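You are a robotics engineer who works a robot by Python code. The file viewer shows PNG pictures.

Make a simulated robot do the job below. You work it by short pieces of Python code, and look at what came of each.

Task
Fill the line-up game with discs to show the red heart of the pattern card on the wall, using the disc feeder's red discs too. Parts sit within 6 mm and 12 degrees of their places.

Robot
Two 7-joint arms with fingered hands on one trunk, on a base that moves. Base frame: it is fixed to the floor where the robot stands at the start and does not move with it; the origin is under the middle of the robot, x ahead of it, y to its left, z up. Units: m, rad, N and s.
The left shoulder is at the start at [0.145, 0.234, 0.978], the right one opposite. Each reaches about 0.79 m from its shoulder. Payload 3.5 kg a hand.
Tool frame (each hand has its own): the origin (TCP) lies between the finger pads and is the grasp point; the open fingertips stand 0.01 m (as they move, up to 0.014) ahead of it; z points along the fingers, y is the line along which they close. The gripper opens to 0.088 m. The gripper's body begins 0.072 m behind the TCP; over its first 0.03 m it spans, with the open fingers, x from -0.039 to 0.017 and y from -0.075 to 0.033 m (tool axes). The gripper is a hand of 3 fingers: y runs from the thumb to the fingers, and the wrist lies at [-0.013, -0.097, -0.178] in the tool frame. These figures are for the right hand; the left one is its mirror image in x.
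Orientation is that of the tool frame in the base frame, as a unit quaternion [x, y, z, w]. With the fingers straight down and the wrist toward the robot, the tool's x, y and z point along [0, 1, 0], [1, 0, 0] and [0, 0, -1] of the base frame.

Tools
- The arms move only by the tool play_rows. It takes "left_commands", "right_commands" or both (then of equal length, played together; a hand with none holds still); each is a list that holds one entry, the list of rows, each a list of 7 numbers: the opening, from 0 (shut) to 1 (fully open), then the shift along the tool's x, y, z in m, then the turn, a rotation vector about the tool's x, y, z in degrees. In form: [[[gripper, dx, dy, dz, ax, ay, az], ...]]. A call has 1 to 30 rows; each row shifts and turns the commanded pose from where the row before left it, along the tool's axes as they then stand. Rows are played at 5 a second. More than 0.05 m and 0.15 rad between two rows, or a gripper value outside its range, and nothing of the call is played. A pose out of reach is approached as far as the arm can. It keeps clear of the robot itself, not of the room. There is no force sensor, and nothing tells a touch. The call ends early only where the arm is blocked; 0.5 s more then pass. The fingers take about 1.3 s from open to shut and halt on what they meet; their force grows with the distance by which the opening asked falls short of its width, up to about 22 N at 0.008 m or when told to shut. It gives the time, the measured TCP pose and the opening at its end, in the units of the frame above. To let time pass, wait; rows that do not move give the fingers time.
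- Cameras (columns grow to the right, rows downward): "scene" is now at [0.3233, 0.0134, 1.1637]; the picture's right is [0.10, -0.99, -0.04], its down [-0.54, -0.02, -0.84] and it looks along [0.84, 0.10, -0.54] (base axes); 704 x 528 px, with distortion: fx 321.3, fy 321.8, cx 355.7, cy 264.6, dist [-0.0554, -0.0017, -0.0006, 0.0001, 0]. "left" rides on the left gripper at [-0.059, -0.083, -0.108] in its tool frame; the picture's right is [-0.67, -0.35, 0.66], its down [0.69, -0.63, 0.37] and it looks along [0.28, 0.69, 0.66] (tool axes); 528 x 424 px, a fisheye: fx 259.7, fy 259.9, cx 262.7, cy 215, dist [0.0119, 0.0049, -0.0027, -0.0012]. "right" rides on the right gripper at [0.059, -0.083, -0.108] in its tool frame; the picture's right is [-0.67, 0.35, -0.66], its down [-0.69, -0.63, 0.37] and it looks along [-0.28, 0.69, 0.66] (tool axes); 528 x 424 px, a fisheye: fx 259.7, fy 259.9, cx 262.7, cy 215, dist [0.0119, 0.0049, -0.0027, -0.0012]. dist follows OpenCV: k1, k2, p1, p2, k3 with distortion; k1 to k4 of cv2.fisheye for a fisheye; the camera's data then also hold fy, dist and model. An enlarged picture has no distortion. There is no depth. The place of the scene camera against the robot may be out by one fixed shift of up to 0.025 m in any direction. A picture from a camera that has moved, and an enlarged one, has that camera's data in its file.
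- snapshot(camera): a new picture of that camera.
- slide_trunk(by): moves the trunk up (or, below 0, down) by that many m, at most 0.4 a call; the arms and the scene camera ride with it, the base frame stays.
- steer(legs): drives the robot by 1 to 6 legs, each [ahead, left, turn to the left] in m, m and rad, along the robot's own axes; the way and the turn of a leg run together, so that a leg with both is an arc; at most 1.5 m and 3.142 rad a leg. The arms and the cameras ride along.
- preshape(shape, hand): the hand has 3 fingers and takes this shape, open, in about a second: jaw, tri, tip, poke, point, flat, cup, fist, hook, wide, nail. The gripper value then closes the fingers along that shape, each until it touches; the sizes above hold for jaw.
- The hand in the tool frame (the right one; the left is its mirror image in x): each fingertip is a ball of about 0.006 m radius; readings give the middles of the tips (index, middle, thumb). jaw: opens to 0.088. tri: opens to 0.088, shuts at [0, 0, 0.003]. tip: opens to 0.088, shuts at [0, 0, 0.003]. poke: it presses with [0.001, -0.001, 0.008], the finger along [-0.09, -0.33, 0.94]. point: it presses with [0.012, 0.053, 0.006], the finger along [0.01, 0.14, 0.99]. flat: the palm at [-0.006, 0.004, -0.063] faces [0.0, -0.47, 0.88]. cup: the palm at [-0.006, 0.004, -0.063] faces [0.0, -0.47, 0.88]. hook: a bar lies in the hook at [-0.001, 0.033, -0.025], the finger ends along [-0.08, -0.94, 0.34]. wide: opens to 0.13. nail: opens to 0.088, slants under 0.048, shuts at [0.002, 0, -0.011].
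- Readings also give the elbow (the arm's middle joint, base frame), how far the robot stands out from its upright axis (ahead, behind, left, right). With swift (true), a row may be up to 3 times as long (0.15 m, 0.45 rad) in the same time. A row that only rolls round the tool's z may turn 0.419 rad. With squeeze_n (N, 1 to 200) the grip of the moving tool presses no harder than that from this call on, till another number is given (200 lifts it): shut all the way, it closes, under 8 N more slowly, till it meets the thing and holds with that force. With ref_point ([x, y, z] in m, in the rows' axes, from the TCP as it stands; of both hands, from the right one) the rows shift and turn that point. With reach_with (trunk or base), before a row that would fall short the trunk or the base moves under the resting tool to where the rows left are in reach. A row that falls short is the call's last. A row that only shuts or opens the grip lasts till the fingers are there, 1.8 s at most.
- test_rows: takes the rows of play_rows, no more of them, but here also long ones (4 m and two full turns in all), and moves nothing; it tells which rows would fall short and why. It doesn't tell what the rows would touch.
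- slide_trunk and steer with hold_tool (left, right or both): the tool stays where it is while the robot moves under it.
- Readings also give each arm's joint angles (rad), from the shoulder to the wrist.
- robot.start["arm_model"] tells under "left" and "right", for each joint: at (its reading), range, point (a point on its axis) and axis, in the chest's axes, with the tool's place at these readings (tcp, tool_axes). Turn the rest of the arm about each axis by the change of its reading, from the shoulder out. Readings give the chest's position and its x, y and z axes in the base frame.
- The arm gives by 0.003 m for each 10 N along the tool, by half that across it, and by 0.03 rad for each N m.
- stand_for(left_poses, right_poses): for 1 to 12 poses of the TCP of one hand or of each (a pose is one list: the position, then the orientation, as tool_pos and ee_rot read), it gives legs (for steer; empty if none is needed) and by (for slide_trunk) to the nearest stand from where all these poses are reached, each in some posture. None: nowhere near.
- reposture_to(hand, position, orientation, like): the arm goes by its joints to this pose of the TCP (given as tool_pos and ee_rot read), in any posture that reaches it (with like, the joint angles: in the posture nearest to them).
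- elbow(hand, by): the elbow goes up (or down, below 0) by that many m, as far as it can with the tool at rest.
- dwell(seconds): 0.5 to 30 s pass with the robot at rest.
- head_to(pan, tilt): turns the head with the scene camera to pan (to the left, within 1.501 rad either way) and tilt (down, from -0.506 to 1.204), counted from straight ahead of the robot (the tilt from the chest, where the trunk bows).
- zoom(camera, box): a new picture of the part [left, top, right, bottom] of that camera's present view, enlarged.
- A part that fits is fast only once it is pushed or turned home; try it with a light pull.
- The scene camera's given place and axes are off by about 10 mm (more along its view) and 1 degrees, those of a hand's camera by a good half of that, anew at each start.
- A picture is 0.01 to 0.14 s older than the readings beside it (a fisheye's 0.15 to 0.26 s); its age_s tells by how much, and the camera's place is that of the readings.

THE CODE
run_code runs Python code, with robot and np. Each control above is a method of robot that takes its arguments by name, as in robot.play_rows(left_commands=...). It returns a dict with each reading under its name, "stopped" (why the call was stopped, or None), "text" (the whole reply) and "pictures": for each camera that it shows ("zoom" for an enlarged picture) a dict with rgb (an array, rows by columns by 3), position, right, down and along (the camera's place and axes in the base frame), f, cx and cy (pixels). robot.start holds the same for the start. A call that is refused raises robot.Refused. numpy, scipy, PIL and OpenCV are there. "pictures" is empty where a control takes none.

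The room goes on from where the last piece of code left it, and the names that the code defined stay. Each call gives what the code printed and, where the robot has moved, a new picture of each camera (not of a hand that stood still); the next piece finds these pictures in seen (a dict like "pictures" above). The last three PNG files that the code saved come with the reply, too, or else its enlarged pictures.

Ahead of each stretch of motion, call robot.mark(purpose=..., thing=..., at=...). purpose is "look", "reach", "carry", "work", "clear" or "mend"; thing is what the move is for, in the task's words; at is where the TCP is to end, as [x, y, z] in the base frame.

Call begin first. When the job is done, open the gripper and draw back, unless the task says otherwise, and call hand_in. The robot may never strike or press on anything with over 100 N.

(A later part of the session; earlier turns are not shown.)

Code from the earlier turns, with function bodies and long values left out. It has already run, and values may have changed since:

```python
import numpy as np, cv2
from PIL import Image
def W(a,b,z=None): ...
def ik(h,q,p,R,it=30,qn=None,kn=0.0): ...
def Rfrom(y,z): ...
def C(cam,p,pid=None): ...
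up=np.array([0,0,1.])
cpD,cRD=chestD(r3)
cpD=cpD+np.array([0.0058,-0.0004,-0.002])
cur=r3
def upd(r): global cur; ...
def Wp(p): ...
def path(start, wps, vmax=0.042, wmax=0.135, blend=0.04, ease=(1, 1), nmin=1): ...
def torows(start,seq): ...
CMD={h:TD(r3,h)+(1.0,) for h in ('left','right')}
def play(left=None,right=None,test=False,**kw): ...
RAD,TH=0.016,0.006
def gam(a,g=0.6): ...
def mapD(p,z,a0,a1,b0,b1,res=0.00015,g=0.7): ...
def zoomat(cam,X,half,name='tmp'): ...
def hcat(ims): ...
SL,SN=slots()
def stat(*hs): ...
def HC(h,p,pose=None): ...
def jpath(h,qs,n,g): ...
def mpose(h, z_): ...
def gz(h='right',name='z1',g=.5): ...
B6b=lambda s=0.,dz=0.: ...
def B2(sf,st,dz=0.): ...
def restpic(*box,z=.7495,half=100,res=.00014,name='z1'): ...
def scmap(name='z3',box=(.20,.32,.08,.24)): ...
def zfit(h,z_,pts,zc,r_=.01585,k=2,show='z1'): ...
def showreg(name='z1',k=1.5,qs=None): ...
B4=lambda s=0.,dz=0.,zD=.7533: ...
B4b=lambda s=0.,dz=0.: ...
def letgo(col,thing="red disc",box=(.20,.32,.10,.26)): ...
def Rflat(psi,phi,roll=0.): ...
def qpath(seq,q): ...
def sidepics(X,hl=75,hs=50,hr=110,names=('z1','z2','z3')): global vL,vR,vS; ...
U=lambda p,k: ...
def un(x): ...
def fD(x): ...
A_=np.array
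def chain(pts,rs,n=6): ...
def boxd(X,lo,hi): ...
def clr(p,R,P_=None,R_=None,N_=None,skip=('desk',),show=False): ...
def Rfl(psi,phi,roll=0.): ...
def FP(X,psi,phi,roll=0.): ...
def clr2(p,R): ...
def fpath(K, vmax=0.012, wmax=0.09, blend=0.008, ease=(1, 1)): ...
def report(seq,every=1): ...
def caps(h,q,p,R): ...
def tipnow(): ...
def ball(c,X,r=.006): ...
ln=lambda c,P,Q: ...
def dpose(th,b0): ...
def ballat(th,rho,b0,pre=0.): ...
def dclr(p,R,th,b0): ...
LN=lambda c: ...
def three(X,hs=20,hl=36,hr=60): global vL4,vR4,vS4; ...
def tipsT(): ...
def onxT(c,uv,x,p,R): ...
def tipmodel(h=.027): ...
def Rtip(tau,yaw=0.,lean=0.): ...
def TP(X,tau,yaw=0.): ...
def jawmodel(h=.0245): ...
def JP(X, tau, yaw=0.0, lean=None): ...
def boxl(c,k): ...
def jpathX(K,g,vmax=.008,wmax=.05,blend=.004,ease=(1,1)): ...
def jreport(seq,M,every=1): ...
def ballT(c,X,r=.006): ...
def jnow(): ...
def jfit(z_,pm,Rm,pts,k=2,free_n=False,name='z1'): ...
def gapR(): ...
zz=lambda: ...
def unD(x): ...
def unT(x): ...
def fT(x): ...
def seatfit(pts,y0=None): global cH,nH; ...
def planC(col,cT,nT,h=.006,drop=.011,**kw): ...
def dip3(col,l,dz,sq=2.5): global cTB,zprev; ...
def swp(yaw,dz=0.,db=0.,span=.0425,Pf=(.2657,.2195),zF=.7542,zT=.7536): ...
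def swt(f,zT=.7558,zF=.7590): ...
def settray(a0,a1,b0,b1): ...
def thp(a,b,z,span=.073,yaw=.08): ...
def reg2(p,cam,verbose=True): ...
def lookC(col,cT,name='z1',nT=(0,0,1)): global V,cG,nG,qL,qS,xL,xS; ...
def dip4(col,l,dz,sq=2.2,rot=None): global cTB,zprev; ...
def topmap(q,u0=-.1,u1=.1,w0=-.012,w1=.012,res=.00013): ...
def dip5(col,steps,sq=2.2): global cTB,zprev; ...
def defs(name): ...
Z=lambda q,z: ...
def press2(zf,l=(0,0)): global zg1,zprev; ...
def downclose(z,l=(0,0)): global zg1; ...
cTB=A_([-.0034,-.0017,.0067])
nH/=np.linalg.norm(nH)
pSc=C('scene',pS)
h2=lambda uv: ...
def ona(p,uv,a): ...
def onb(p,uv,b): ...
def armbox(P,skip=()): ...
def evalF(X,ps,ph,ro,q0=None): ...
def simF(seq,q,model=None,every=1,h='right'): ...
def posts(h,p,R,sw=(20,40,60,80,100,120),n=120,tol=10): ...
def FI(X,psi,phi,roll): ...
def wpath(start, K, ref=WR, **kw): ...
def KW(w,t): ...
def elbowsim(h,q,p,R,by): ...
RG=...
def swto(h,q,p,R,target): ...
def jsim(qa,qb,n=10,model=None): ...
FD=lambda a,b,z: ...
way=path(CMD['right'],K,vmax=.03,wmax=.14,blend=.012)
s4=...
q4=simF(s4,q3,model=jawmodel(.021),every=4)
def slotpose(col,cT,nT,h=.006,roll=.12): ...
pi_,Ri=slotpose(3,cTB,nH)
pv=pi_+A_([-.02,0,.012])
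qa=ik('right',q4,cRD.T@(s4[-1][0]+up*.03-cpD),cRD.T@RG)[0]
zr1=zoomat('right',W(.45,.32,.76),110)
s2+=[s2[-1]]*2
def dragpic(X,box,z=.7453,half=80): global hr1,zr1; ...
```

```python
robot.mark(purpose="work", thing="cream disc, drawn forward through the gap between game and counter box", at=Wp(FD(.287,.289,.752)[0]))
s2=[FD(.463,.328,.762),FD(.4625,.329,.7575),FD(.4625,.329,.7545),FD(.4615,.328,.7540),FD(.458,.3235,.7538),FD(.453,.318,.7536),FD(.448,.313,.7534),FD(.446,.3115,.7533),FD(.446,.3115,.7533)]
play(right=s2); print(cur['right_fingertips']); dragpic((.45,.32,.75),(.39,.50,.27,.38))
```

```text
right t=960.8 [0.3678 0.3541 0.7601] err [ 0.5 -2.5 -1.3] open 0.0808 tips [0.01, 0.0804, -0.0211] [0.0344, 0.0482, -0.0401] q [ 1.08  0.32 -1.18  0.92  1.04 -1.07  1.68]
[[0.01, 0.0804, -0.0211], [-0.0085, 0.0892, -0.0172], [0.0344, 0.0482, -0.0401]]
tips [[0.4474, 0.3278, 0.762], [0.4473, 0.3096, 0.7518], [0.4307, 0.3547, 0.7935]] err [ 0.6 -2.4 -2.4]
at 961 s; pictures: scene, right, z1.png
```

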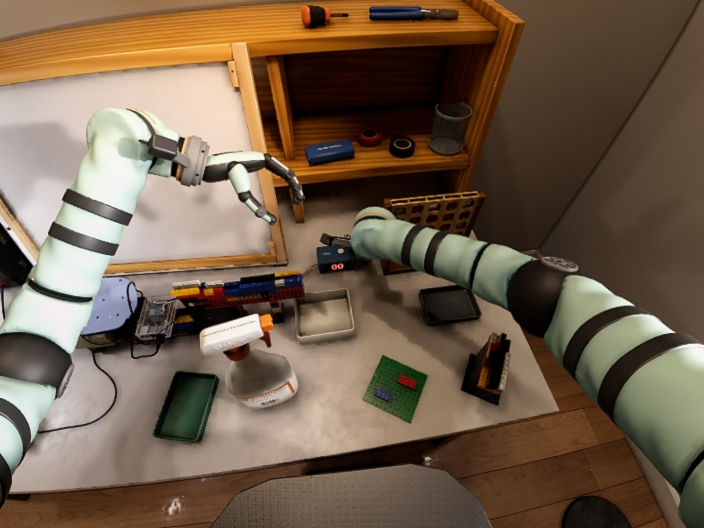

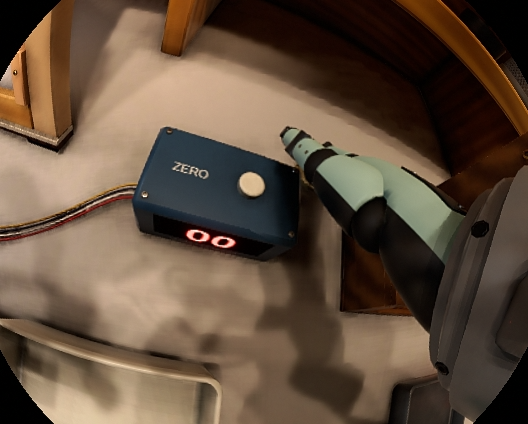

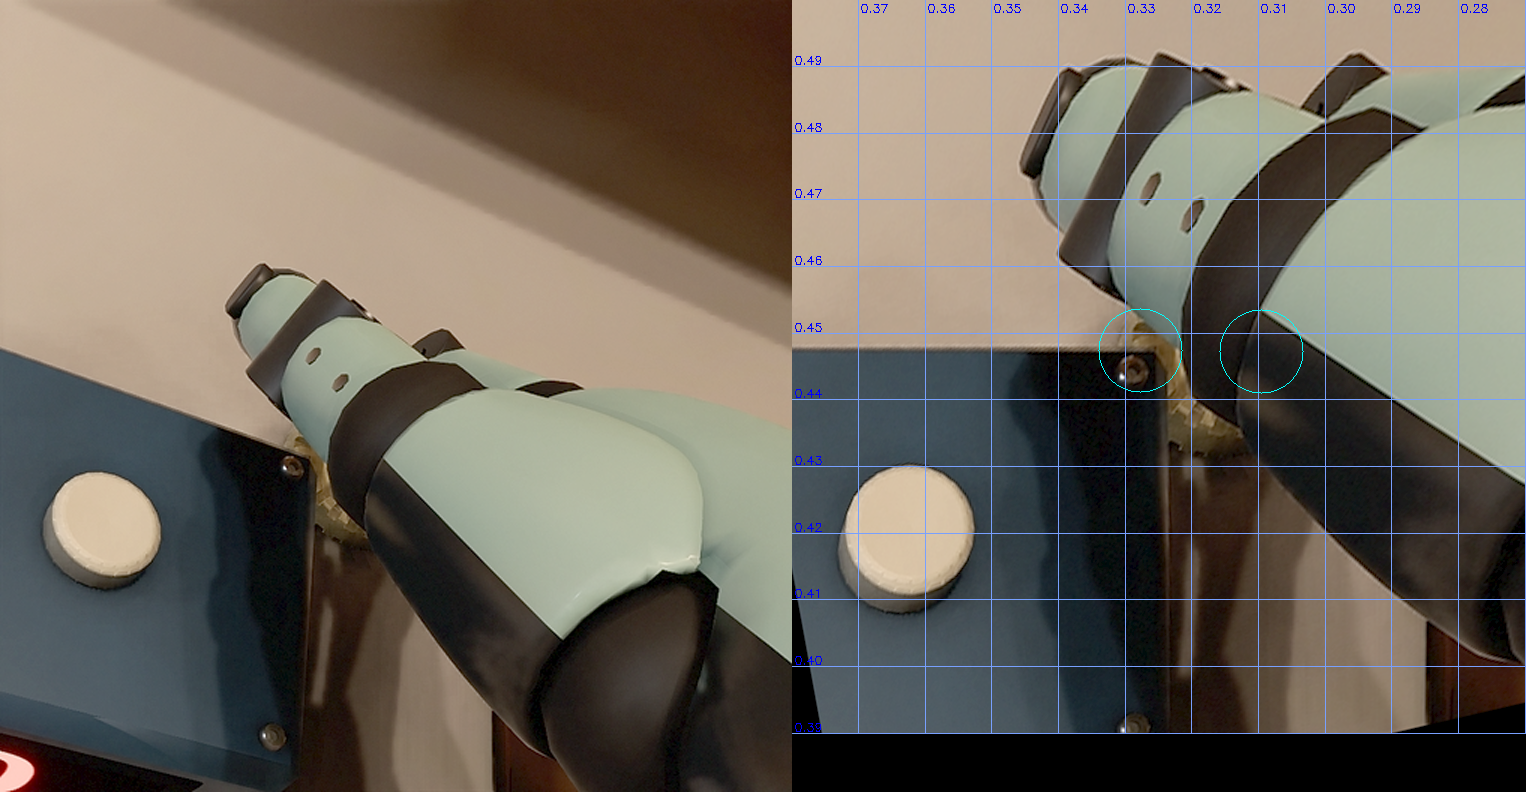

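```python
s2=path(CMD['right'],[FD(.437,.3075,.7531),FD(.41,.3068,.7526),FD(.36,.3065,.7520),FD(.33,.303,.7517),FD(.286,.288,.7514)],vmax=.0135,blend=.008); s2+=[s2[-1]]
simF(s2,cur['right_joint angles'],every=4); play(right=s2); print(cur['right_fingertips']); dragpic((.29,.29,.75),(.235,.345,.24,.35))
```

```text
0 tip [0.442 0.31  0.753] [ 1.06  0.34 -1.18  0.96  1.04 -1.09  1.71] dq 0.04 e 0.0001 elb [0.08 0.15 1.05] arm 0.033 postL lego 0.117 hand 7.0
4 tip [0.391 0.307 0.752] [ 0.97  0.46 -1.21  1.29  0.96 -1.22  1.93] dq 0.07 e 0.0000 elb [0.06 0.11 1.03] arm 0.078 postL lego 0.097 hand 8.4
8 tip [0.339 0.304 0.752] [ 0.89  0.55 -1.22  1.54  0.9  -1.34  2.1 ] dq 0.06 e 0.0000 elb [0.04 0.08 1.02] arm 0.083 grey lego 0.080 hand 16.1
12 tip [0.29  0.289 0.751] [ 0.8   0.65 -1.24  1.75  0.85 -1.42  2.21] dq 0.05 e 0.0002 elb [0.02 0.05 1.02] arm 0.094 grey lego 0.065 hand 15.7
14 tip [0.286 0.288 0.751] [ 0.8   0.65 -1.24  1.77  0.85 -1.43  2.22] dq 0.00 e 0.0000 elb [0.02 0.05 1.02] arm 0.095 grey lego 0.064 hand 15.7
right t=964.5 [0.2088 0.33   0.7575] err [ 1.4 -3.  -2. ] open 0.0808 tips [0.01, 0.0804, -0.0211] [0.0344, 0.0482, -0.0401] q [ 0.78  0.65 -1.22  1.75  0.84 -1.42  2.19]
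[[0.01, 0.0804, -0.0211], [-0.0092, 0.09, -0.0152], [0.0344, 0.0482, -0.0401]]
tips [[0.2876, 0.3037, 0.7595], [0.2877, 0.2852, 0.7471], [0.271, 0.3305, 0.791]] err [ 0.9 -2.9 -2.9]
at 965 s; pictures: scene, right, z1.png
```

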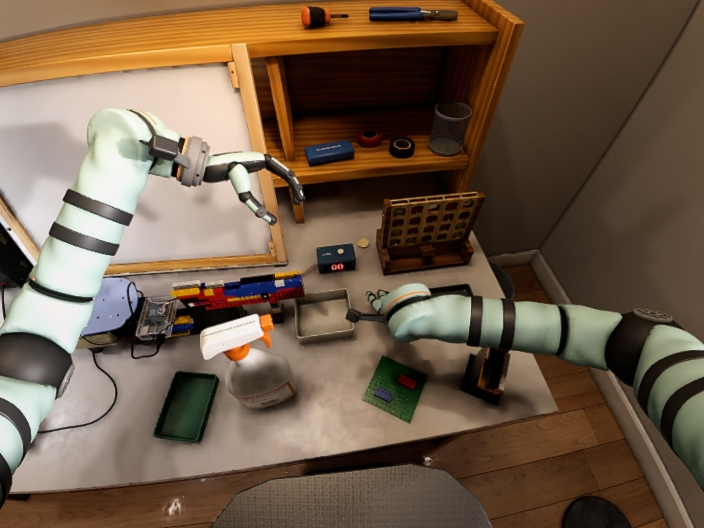

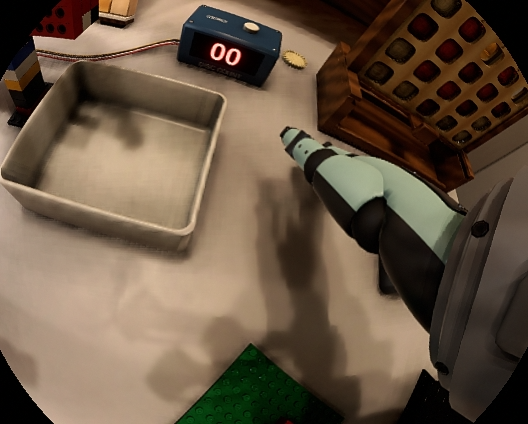

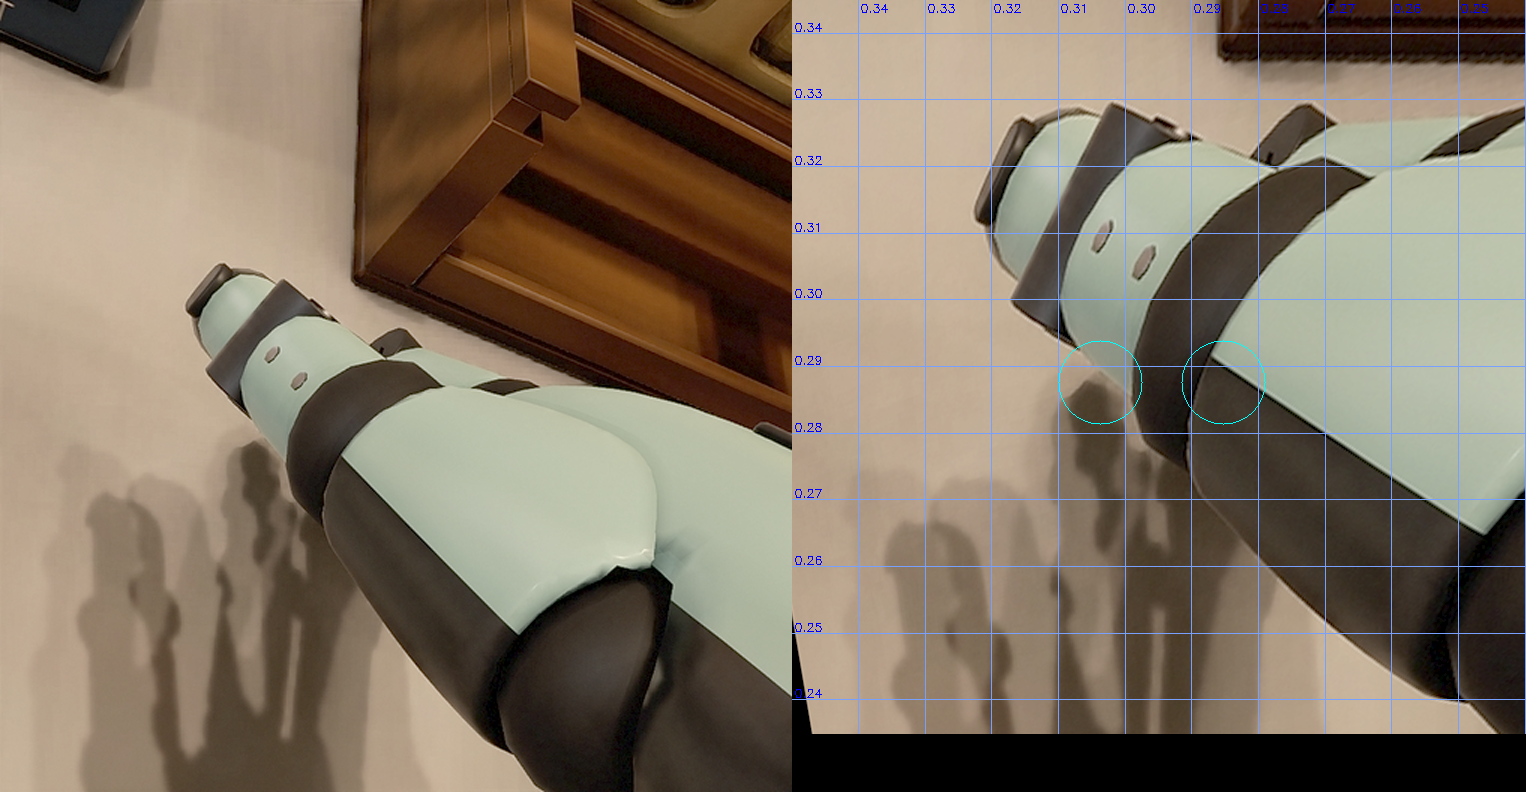

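```python
pS2=robot.zoom(camera='scene',box=[240,90,480,270])['pictures']['zoom']; pS2c=C('scene',pS2)
vr=zoomat('right',W(.44,.32,.745),60); vrc=HC('right',vr,mpose('right',vr))
A1=mapD(pSc,.7453,.33,.51,.26,.45,res=.0003,g=.6); A2=mapD(pS2c,.7453,.33,.51,.26,.45,res=.0003,g=.6)
Image.fromarray(hcat([A1,A2])).save('z1.png'); Image.fromarray(hcat([gam(vr['rgb'],.6),mapD(vrc,.7453,.40,.50,.27,.36,res=.0002,g=.6)])).save('z2.png')
```

```text
at 965 s; pictures: z1.png, z2.png
```

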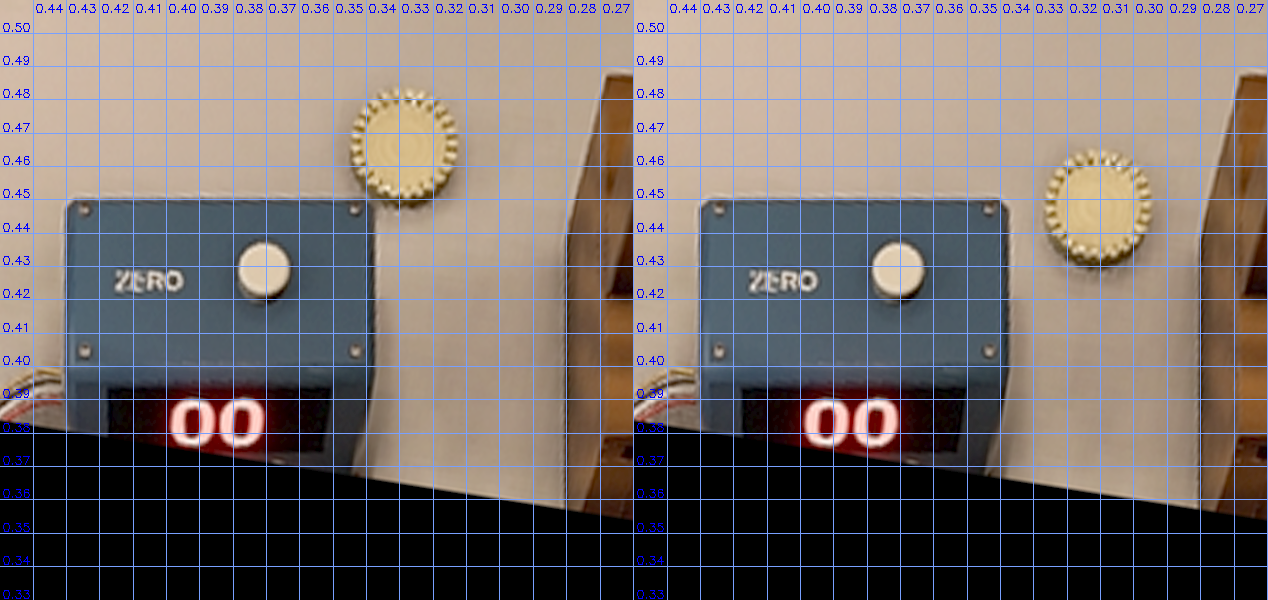

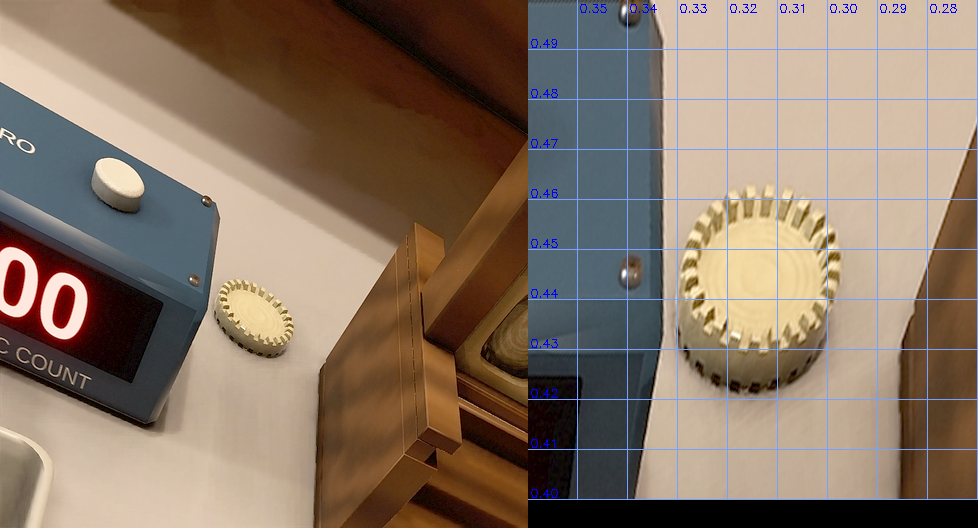

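```python
FD=lambda a,b,z:FP((a,b,z),-.1,.92,.55)
robot.mark(purpose="mend", thing="cream disc left behind in the gap, drawn forward again", at=Wp(FD(.287,.289,.750)[0]))
p,R,g=CMD['right']
s2=path(CMD['right'],[(p+A_([.004,.002,.012]),R,1.),FD(.335,.3085,.772),FD(.44,.310,.770),FD(.4475,.311,.763)],vmax=.024,blend=.012)
s2+=[FD(.4475,.311,.757),FD(.4475,.311,.7525),FD(.447,.311,.7503)]+[FD(a,b,.7500) for a,b in ((.444,.3105),(.439,.3095),(.433,.3085),(.427,.308),(.421,.308),(.416,.308),(.414,.308),(.414,.308))]
simF(s2,cur['right_joint angles'],every=2); play(right=s2); print(cur['right_fingertips']); dragpic((.42,.31,.75),(.36,.47,.26,.37))
```

```text
0 tip [0.288 0.289 0.758] [ 0.79  0.65 -1.21  1.77  0.86 -1.45  2.21] dq 0.03 e 0.0001 elb [0.01 0.05 1.01] arm 0.099 grey lego 0.067 hand 22.0
2 tip [0.318 0.301 0.769] [ 0.84  0.59 -1.17  1.68  0.9  -1.43  2.22] dq 0.07 e 0.0000 elb [0.03 0.07 1.02] arm 0.100 grey lego 0.079 hand 28.8
4 tip [0.358 0.309 0.772] [ 0.9   0.52 -1.14  1.51  0.93 -1.36  2.16] dq 0.10 e 0.0000 elb [0.05 0.09 1.02] arm 0.096 chute lego 0.090 hand 18.1
6 tip [0.402 0.309 0.771] [ 0.97  0.45 -1.13  1.28  0.97 -1.25  2.01] dq 0.12 e 0.0000 elb [0.06 0.11 1.03] arm 0.069 postL lego 0.103 hand 10.7
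8 tip [0.442 0.31  0.767] [ 1.05  0.35 -1.12  1.01  1.02 -1.13  1.84] dq 0.14 e 0.0000 elb [0.08 0.15 1.04] arm 0.034 postL lego 0.115 hand 15.3
10 tip [0.448 0.311 0.757] [ 1.05  0.32 -1.12  0.93  1.02 -1.08  1.79] dq 0.02 e 0.0001 elb [0.08 0.16 1.04] arm 0.031 postL lego 0.114 hand 12.7
12 tip [0.447 0.311 0.75 ] [ 1.05  0.3  -1.13  0.91  1.01 -1.05  1.78] dq 0.01 e 0.0000 elb [0.08 0.16 1.04] arm 0.031 postL lego 0.111 hand 9.1
14 tip [0.439 0.31  0.75 ] [ 1.03  0.33 -1.13  0.97  0.99 -1.08  1.82] dq 0.04 e 0.0000 elb [0.08 0.15 1.04] arm 0.036 postL lego 0.108 hand 7.4
16 tip [0.427 0.308 0.75 ] [ 1.01  0.37 -1.14  1.06  0.97 -1.11  1.87] dq 0.04 e 0.0001 elb [0.07 0.14 1.03] arm 0.046 postL lego 0.104 hand 8.2
18 tip [0.416 0.308 0.75 ] [ 0.98  0.39 -1.14  1.13  0.96 -1.14  1.92] dq 0.03 e 0.0000 elb [0.07 0.13 1.03] arm 0.056 postL lego 0.099 hand 8.2
20 tip [0.414 0.308 0.75 ] [ 0.98  0.4  -1.14  1.14  0.95 -1.15  1.93] dq 0.00 e 0.0000 elb [0.07 0.13 1.03] arm 0.057 postL lego 0.098 hand 8.2
right t=969.2 [0.3437 0.3592 0.76  ] err [ 3.4 -1.  -1.3] open 0.0808 tips [0.01, 0.0804, -0.0211] [0.0344, 0.0482, -0.0401] q [ 0.98  0.39 -1.13  1.13  0.93 -1.14  1.91]
[[0.01, 0.0804, -0.0211], [-0.0085, 0.0903, -0.0174], [0.0344, 0.0482, -0.0401]]
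tips [[0.4198, 0.3255, 0.7621], [0.4191, 0.3077, 0.7505], [0.405, 0.3516, 0.7952]] err [ 3.2 -0.2 -1.7]
at 969 s; pictures: scene, right, z1.png
```

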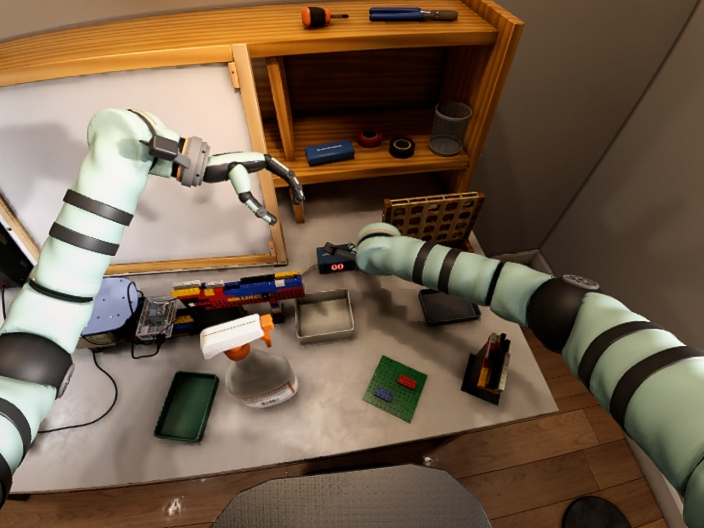

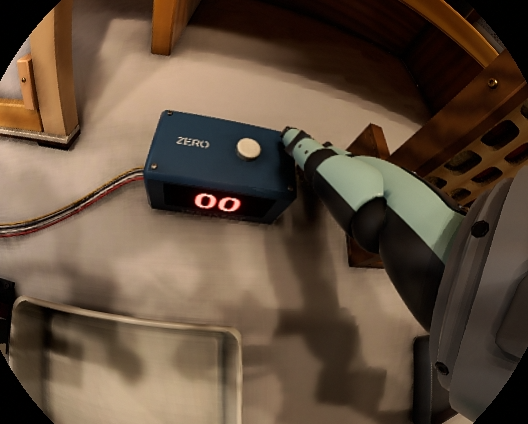

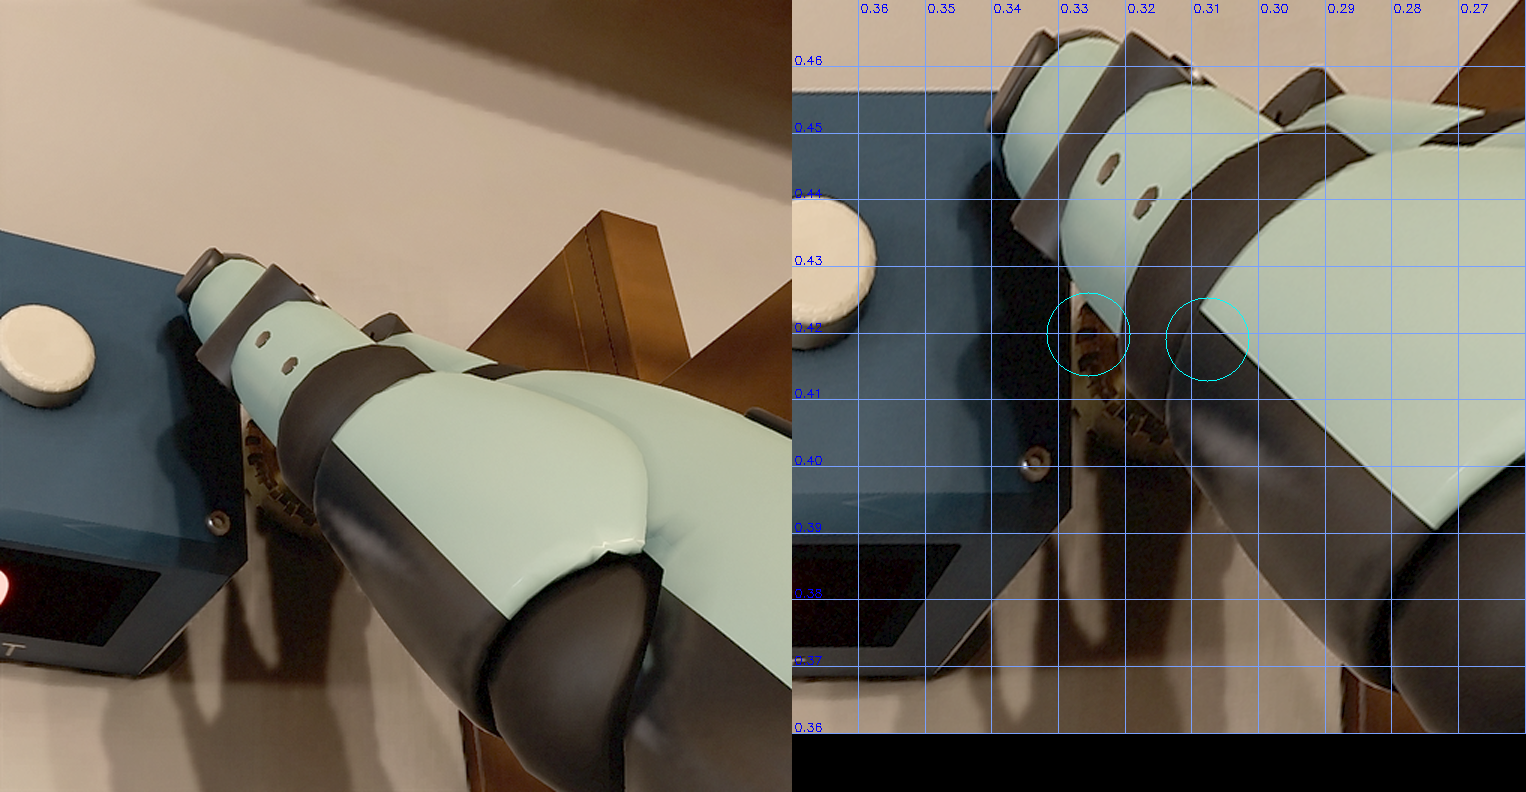

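```python
s2=path(CMD['right'],[FD(.38,.3075,.7494),FD(.345,.3065,.7490)],vmax=.0075,blend=.005); s2+=[s2[-1]]
play(right=s2); print(cur['right_fingertips']); dragpic((.35,.31,.75),(.29,.40,.26,.37))
```

```text
right t=972.0 [0.2734 0.3556 0.76  ] err [ 2.1 -3.  -0.3] open 0.0808 tips [0.01, 0.0804, -0.0211] [0.0344, 0.0482, -0.0401] q [ 0.86  0.51 -1.16  1.49  0.85 -1.3   2.15]
[[0.01, 0.0804, -0.0211], [-0.0092, 0.0893, -0.0167], [0.0344, 0.0482, -0.0401]]
tips [[0.3499, 0.3216, 0.7619], [0.348, 0.3039, 0.7496], [0.3351, 0.3477, 0.7949]] err [ 2.3 -2.6 -1.1]
at 972 s; pictures: scene, right, z1.png
```

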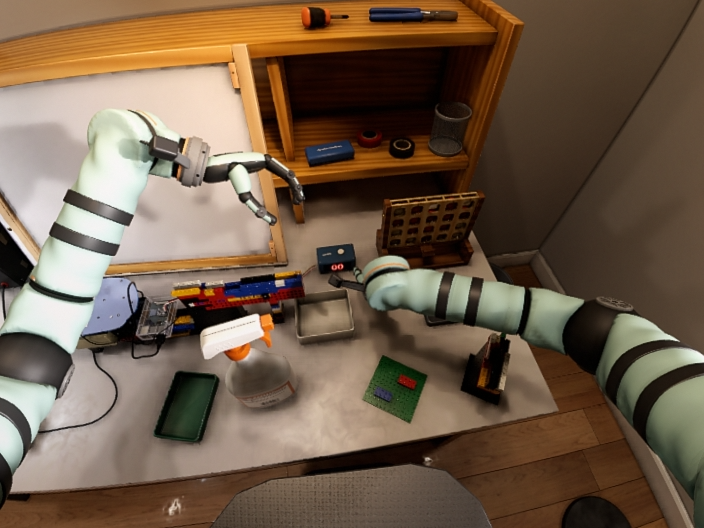

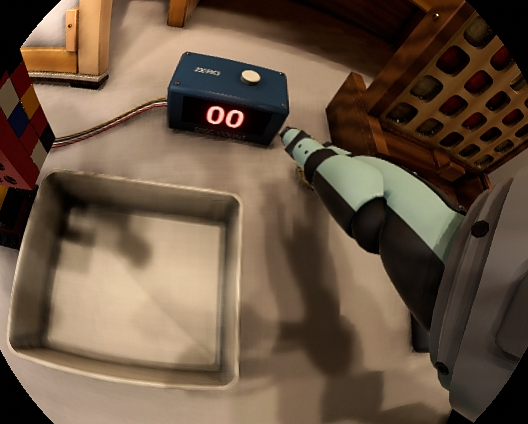

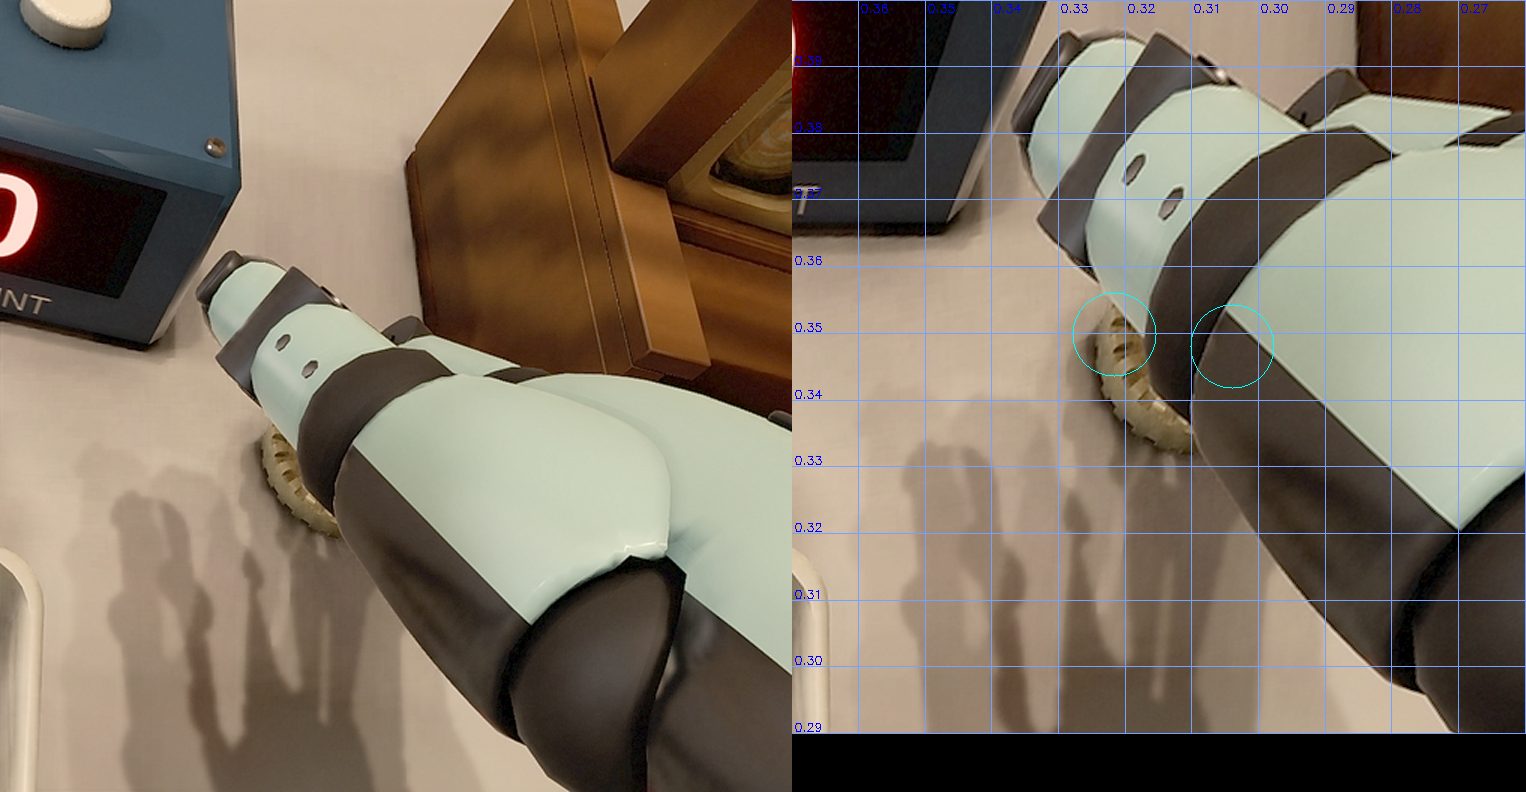

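```python
s2=path(CMD['right'],[FD(.325,.302,.7487),FD(.281,.287,.7484)],vmax=.008,blend=.005); s2+=[s2[-1]]
play(right=s2); print(cur['right_fingertips']); dragpic((.285,.285,.75),(.23,.34,.235,.345)); scmap('z2',(.22,.36,.20,.36))
```

```text
right t=974.3 [0.2085 0.3365 0.7595] err [ 1.2 -2.7 -0.2] open 0.0808 tips [0.01, 0.0804, -0.0211] [0.0344, 0.0482, -0.0401] q [ 0.74  0.64 -1.19  1.76  0.78 -1.41  2.3 ]
[[0.01, 0.0804, -0.0211], [-0.0092, 0.0893, -0.0167], [0.0344, 0.0482, -0.0401]]
tips [[0.2848, 0.302, 0.7611], [0.283, 0.2842, 0.7489], [0.2698, 0.3282, 0.794]] err [ 1.3 -2.7 -1.8]
at 974 s; pictures: scene, right, z1.png, z2.png
```

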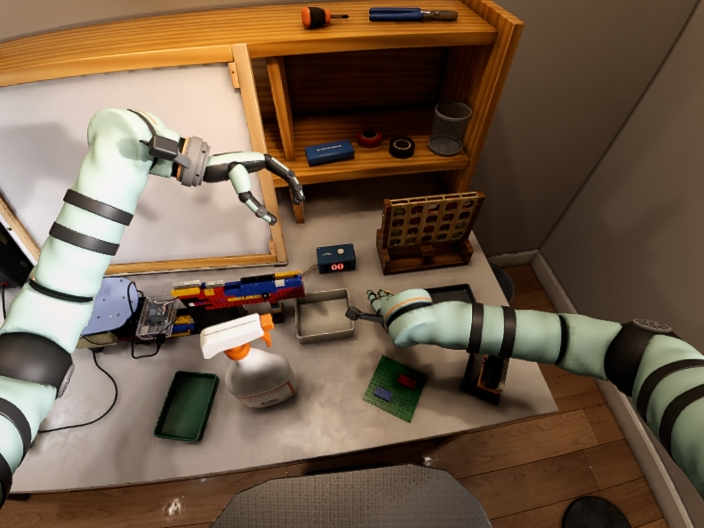

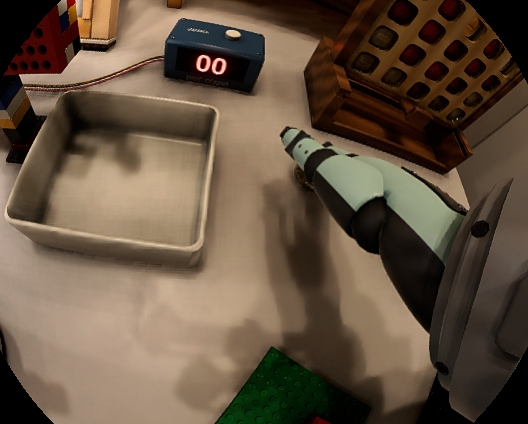

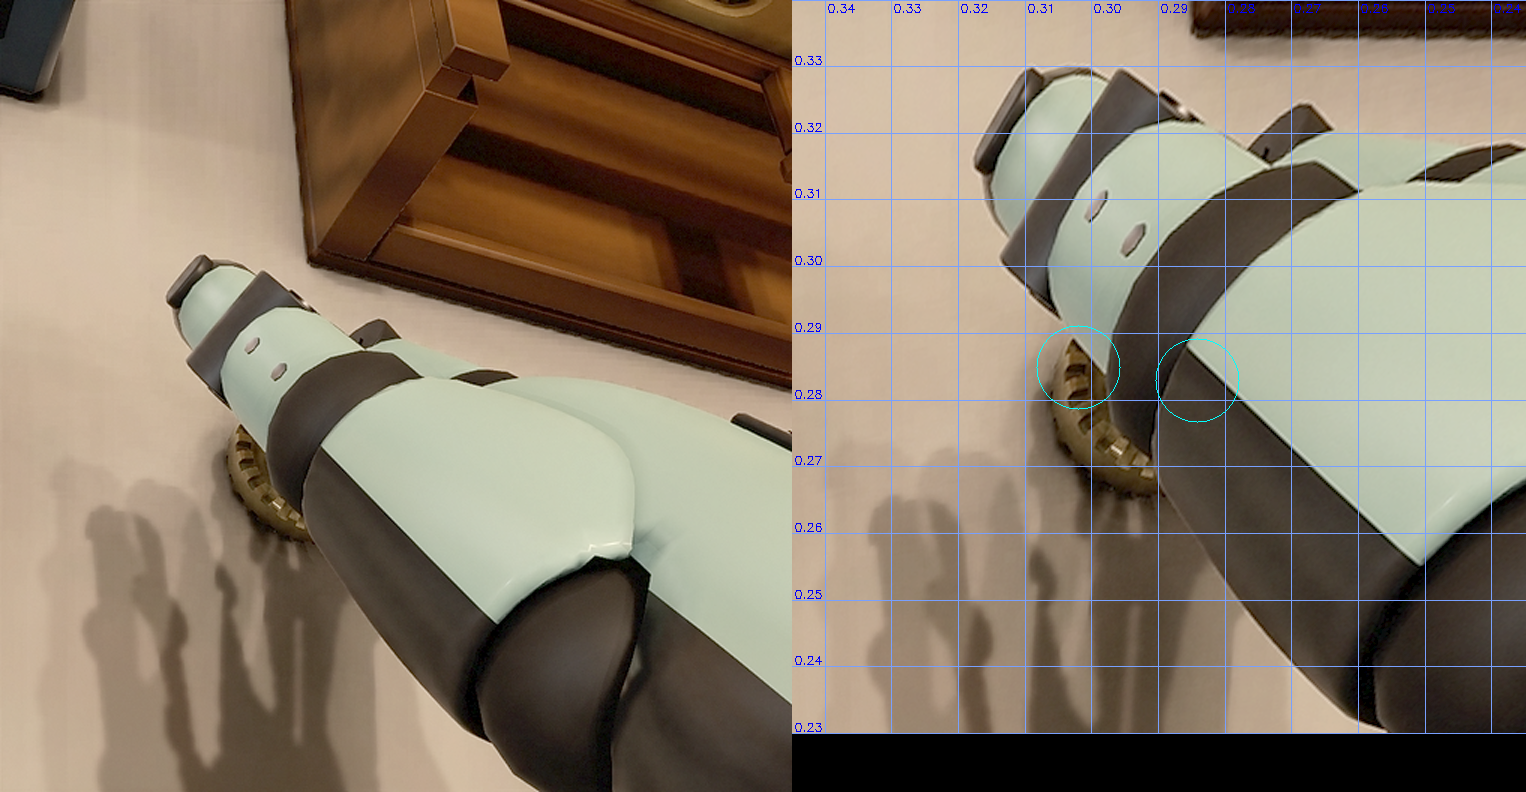

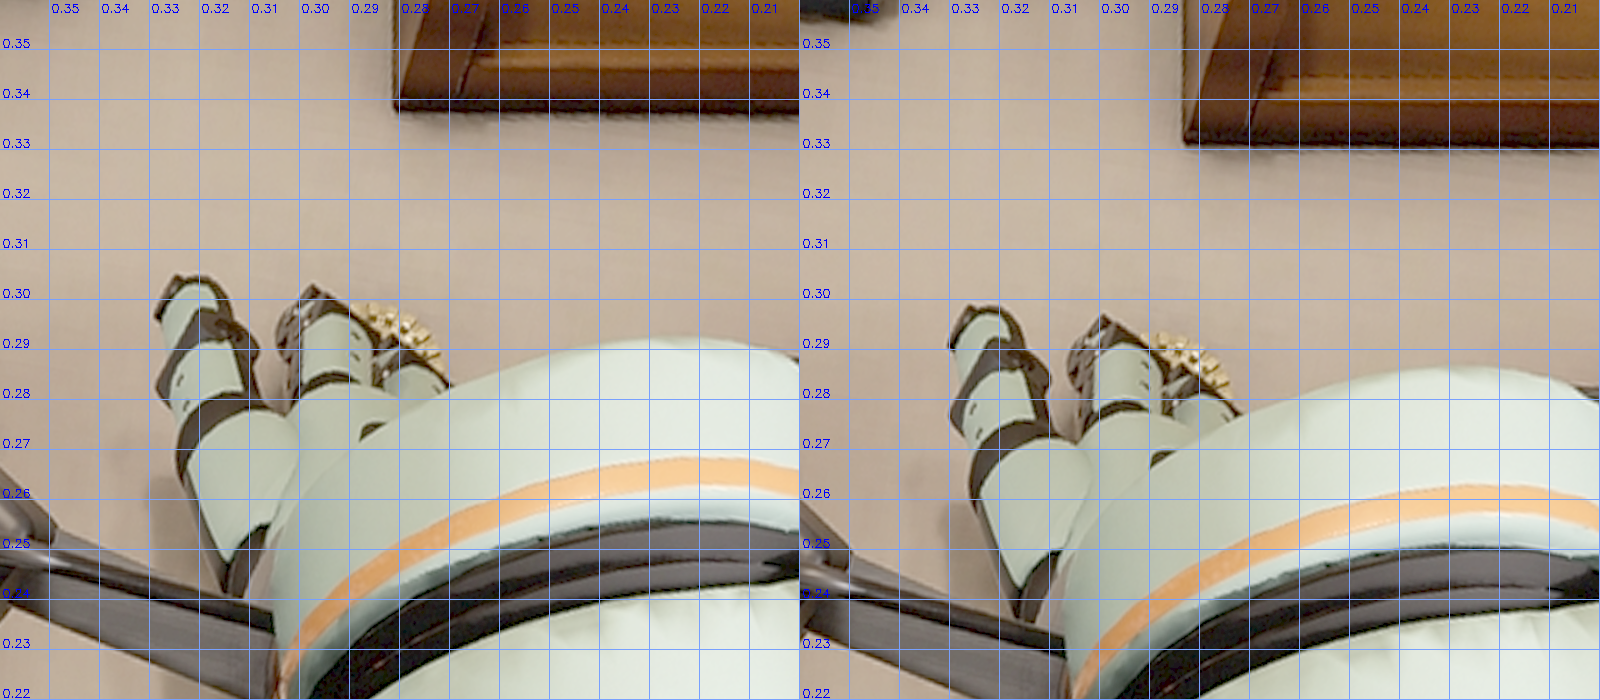

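```python
RG=Rtip(0,0,0); cA=A_([.2855,.288,0]); pg=cA-RG@A_([-.0018,0,0])+A_([-.001,.0015,0])
robot.mark(purpose="reach", thing="cream disc on the desk", at=Wp(Z(pg,.749)))
p,R,g=CMD['right']; s3=[(p+up*.004,R,1.)]+path((p+up*.004,R,1.),[(p+up*.024,R,1.),(Z(pg,.792),RG,1.)],vmax=.02,wmax=.14,blend=.012); torows(CMD['right'],s3)
q=simF(s3,cur['right_joint angles'],every=2)
play(right=s3)
upd(robot.preshape(shape='jaw',hand='right')); stat('right')
s4=path(CMD['right'],[(Z(pg,.7585),RG,.41)],vmax=.012); s4=[(p_,R_,.41) for p_,R_,_ in s4]+[s4[-1]]*2
play(right=s4,squeeze_n=12); zg0=gz(); restpic(.24,.33,.24,.335,name='z2')
```

```text
0 tip [0.281 0.287 0.752] [ 0.74  0.64 -1.18  1.79  0.81 -1.43  2.31] dq 0.04 e 0.0001 elb [0.   0.05 1.  ] arm 0.097 grey lego 0.058 hand 16.6
2 tip [0.284 0.289 0.772] [ 0.76  0.67 -1.17  1.84  0.85 -1.45  2.28] dq 0.03 e 0.0000 elb [0.01 0.04 1.01] arm 0.113 grey lego 0.071 hand 35.8
4 tip [0.304 0.303 0.78 ] [ 0.81  0.74 -1.22  1.82  0.83 -1.23  1.97] dq 0.16 e 0.0000 elb [0.01 0.03 1.03] arm 0.119 grey lego 0.077 hand 41.1
6 tip [0.319 0.32  0.787] [ 0.88  0.79 -1.28  1.77  0.85 -0.98  1.63] dq 0.18 e 0.0000 elb [0.02 0.02 1.05] arm 0.119 tleft lego 0.082 hand 34.3
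8 tip [0.326 0.338 0.794] [ 0.97  0.83 -1.38  1.7   0.95 -0.74  1.24] dq 0.20 e 0.0000 elb [0.03 0.01 1.08] arm 0.116 tleft lego 0.087 hand 27.7
10 tip [0.328 0.354 0.799] [ 1.11  0.85 -1.55  1.61  1.18 -0.5   0.76] dq 0.26 e 0.0002 elb [0.05 0.02 1.11] arm 0.114 tleft lego 0.095 hand 25.1
12 tip [0.323 0.367 0.804] [ 1.22  0.83 -1.68  1.5   1.75 -0.38 -0.01] dq 0.43 e 0.0000 elb [0.07 0.03 1.13] arm 0.097 postL lego 0.107 hand 25.2
14 tip [0.313 0.376 0.807] [ 1.12  0.79 -1.49  1.37  2.06 -0.63 -0.54] dq 0.22 e 0.0001 elb [0.06 0.03 1.1 ] arm 0.078 frame lego 0.100 hand 24.0
16 tip [0.301 0.38  0.809] [ 1.09  0.73 -1.37  1.24  2.21 -0.88 -0.86] dq 0.15 e 0.0000 elb [0.07 0.05 1.09] arm 0.058 frame lego 0.094 hand 21.3
18 tip [0.292 0.378 0.809] [ 1.09  0.69 -1.33  1.15  2.28 -1.02 -1.02] dq 0.04 e 0.0002 elb [0.07 0.06 1.09] arm 0.047 frame lego 0.097 hand 21.3
right t=978.4 [0.285  0.2893 0.789 ] err [ 2.3 -0.2 -3. ] open 0.0808 tips [0.01, 0.0804, -0.0211] [0.0344, 0.0482, -0.0401] q [ 1.08  0.67 -1.3   1.12  2.27 -1.05 -1.03]
right t=979.3 [0.285  0.2889 0.789 ] err [ 2.3 -0.6 -3. ] open 0.0837 tips [0.0057, 0.0507, 0.0019] [0.0093, -0.042, 0.0038] q [ 1.09  0.68 -1.3   1.12  2.26 -1.04 -1.02]
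right t=981.2 [0.2845 0.2878 0.7568] err [ 1.8 -1.7 -1.7] open 0.0344 tips [0.0058, 0.0247, 0.0049] [0.0, -0.0252, 0.0026] q [ 1.04  0.6  -1.28  0.99  2.26 -1.05 -1.12]
(array([ 2.4, -1.7, -3.9]), array([-0.0053, -0.0022,  0.0041])) [[0.0058, 0.0247, 0.0049], [-0.0095, 0.0239, 0.0033], [0.0, -0.0252, 0.0026]]
pose err [ 2.4 -1.7 -3.9]
at 981 s; pictures: scene, right, z1.png, z2.png
```

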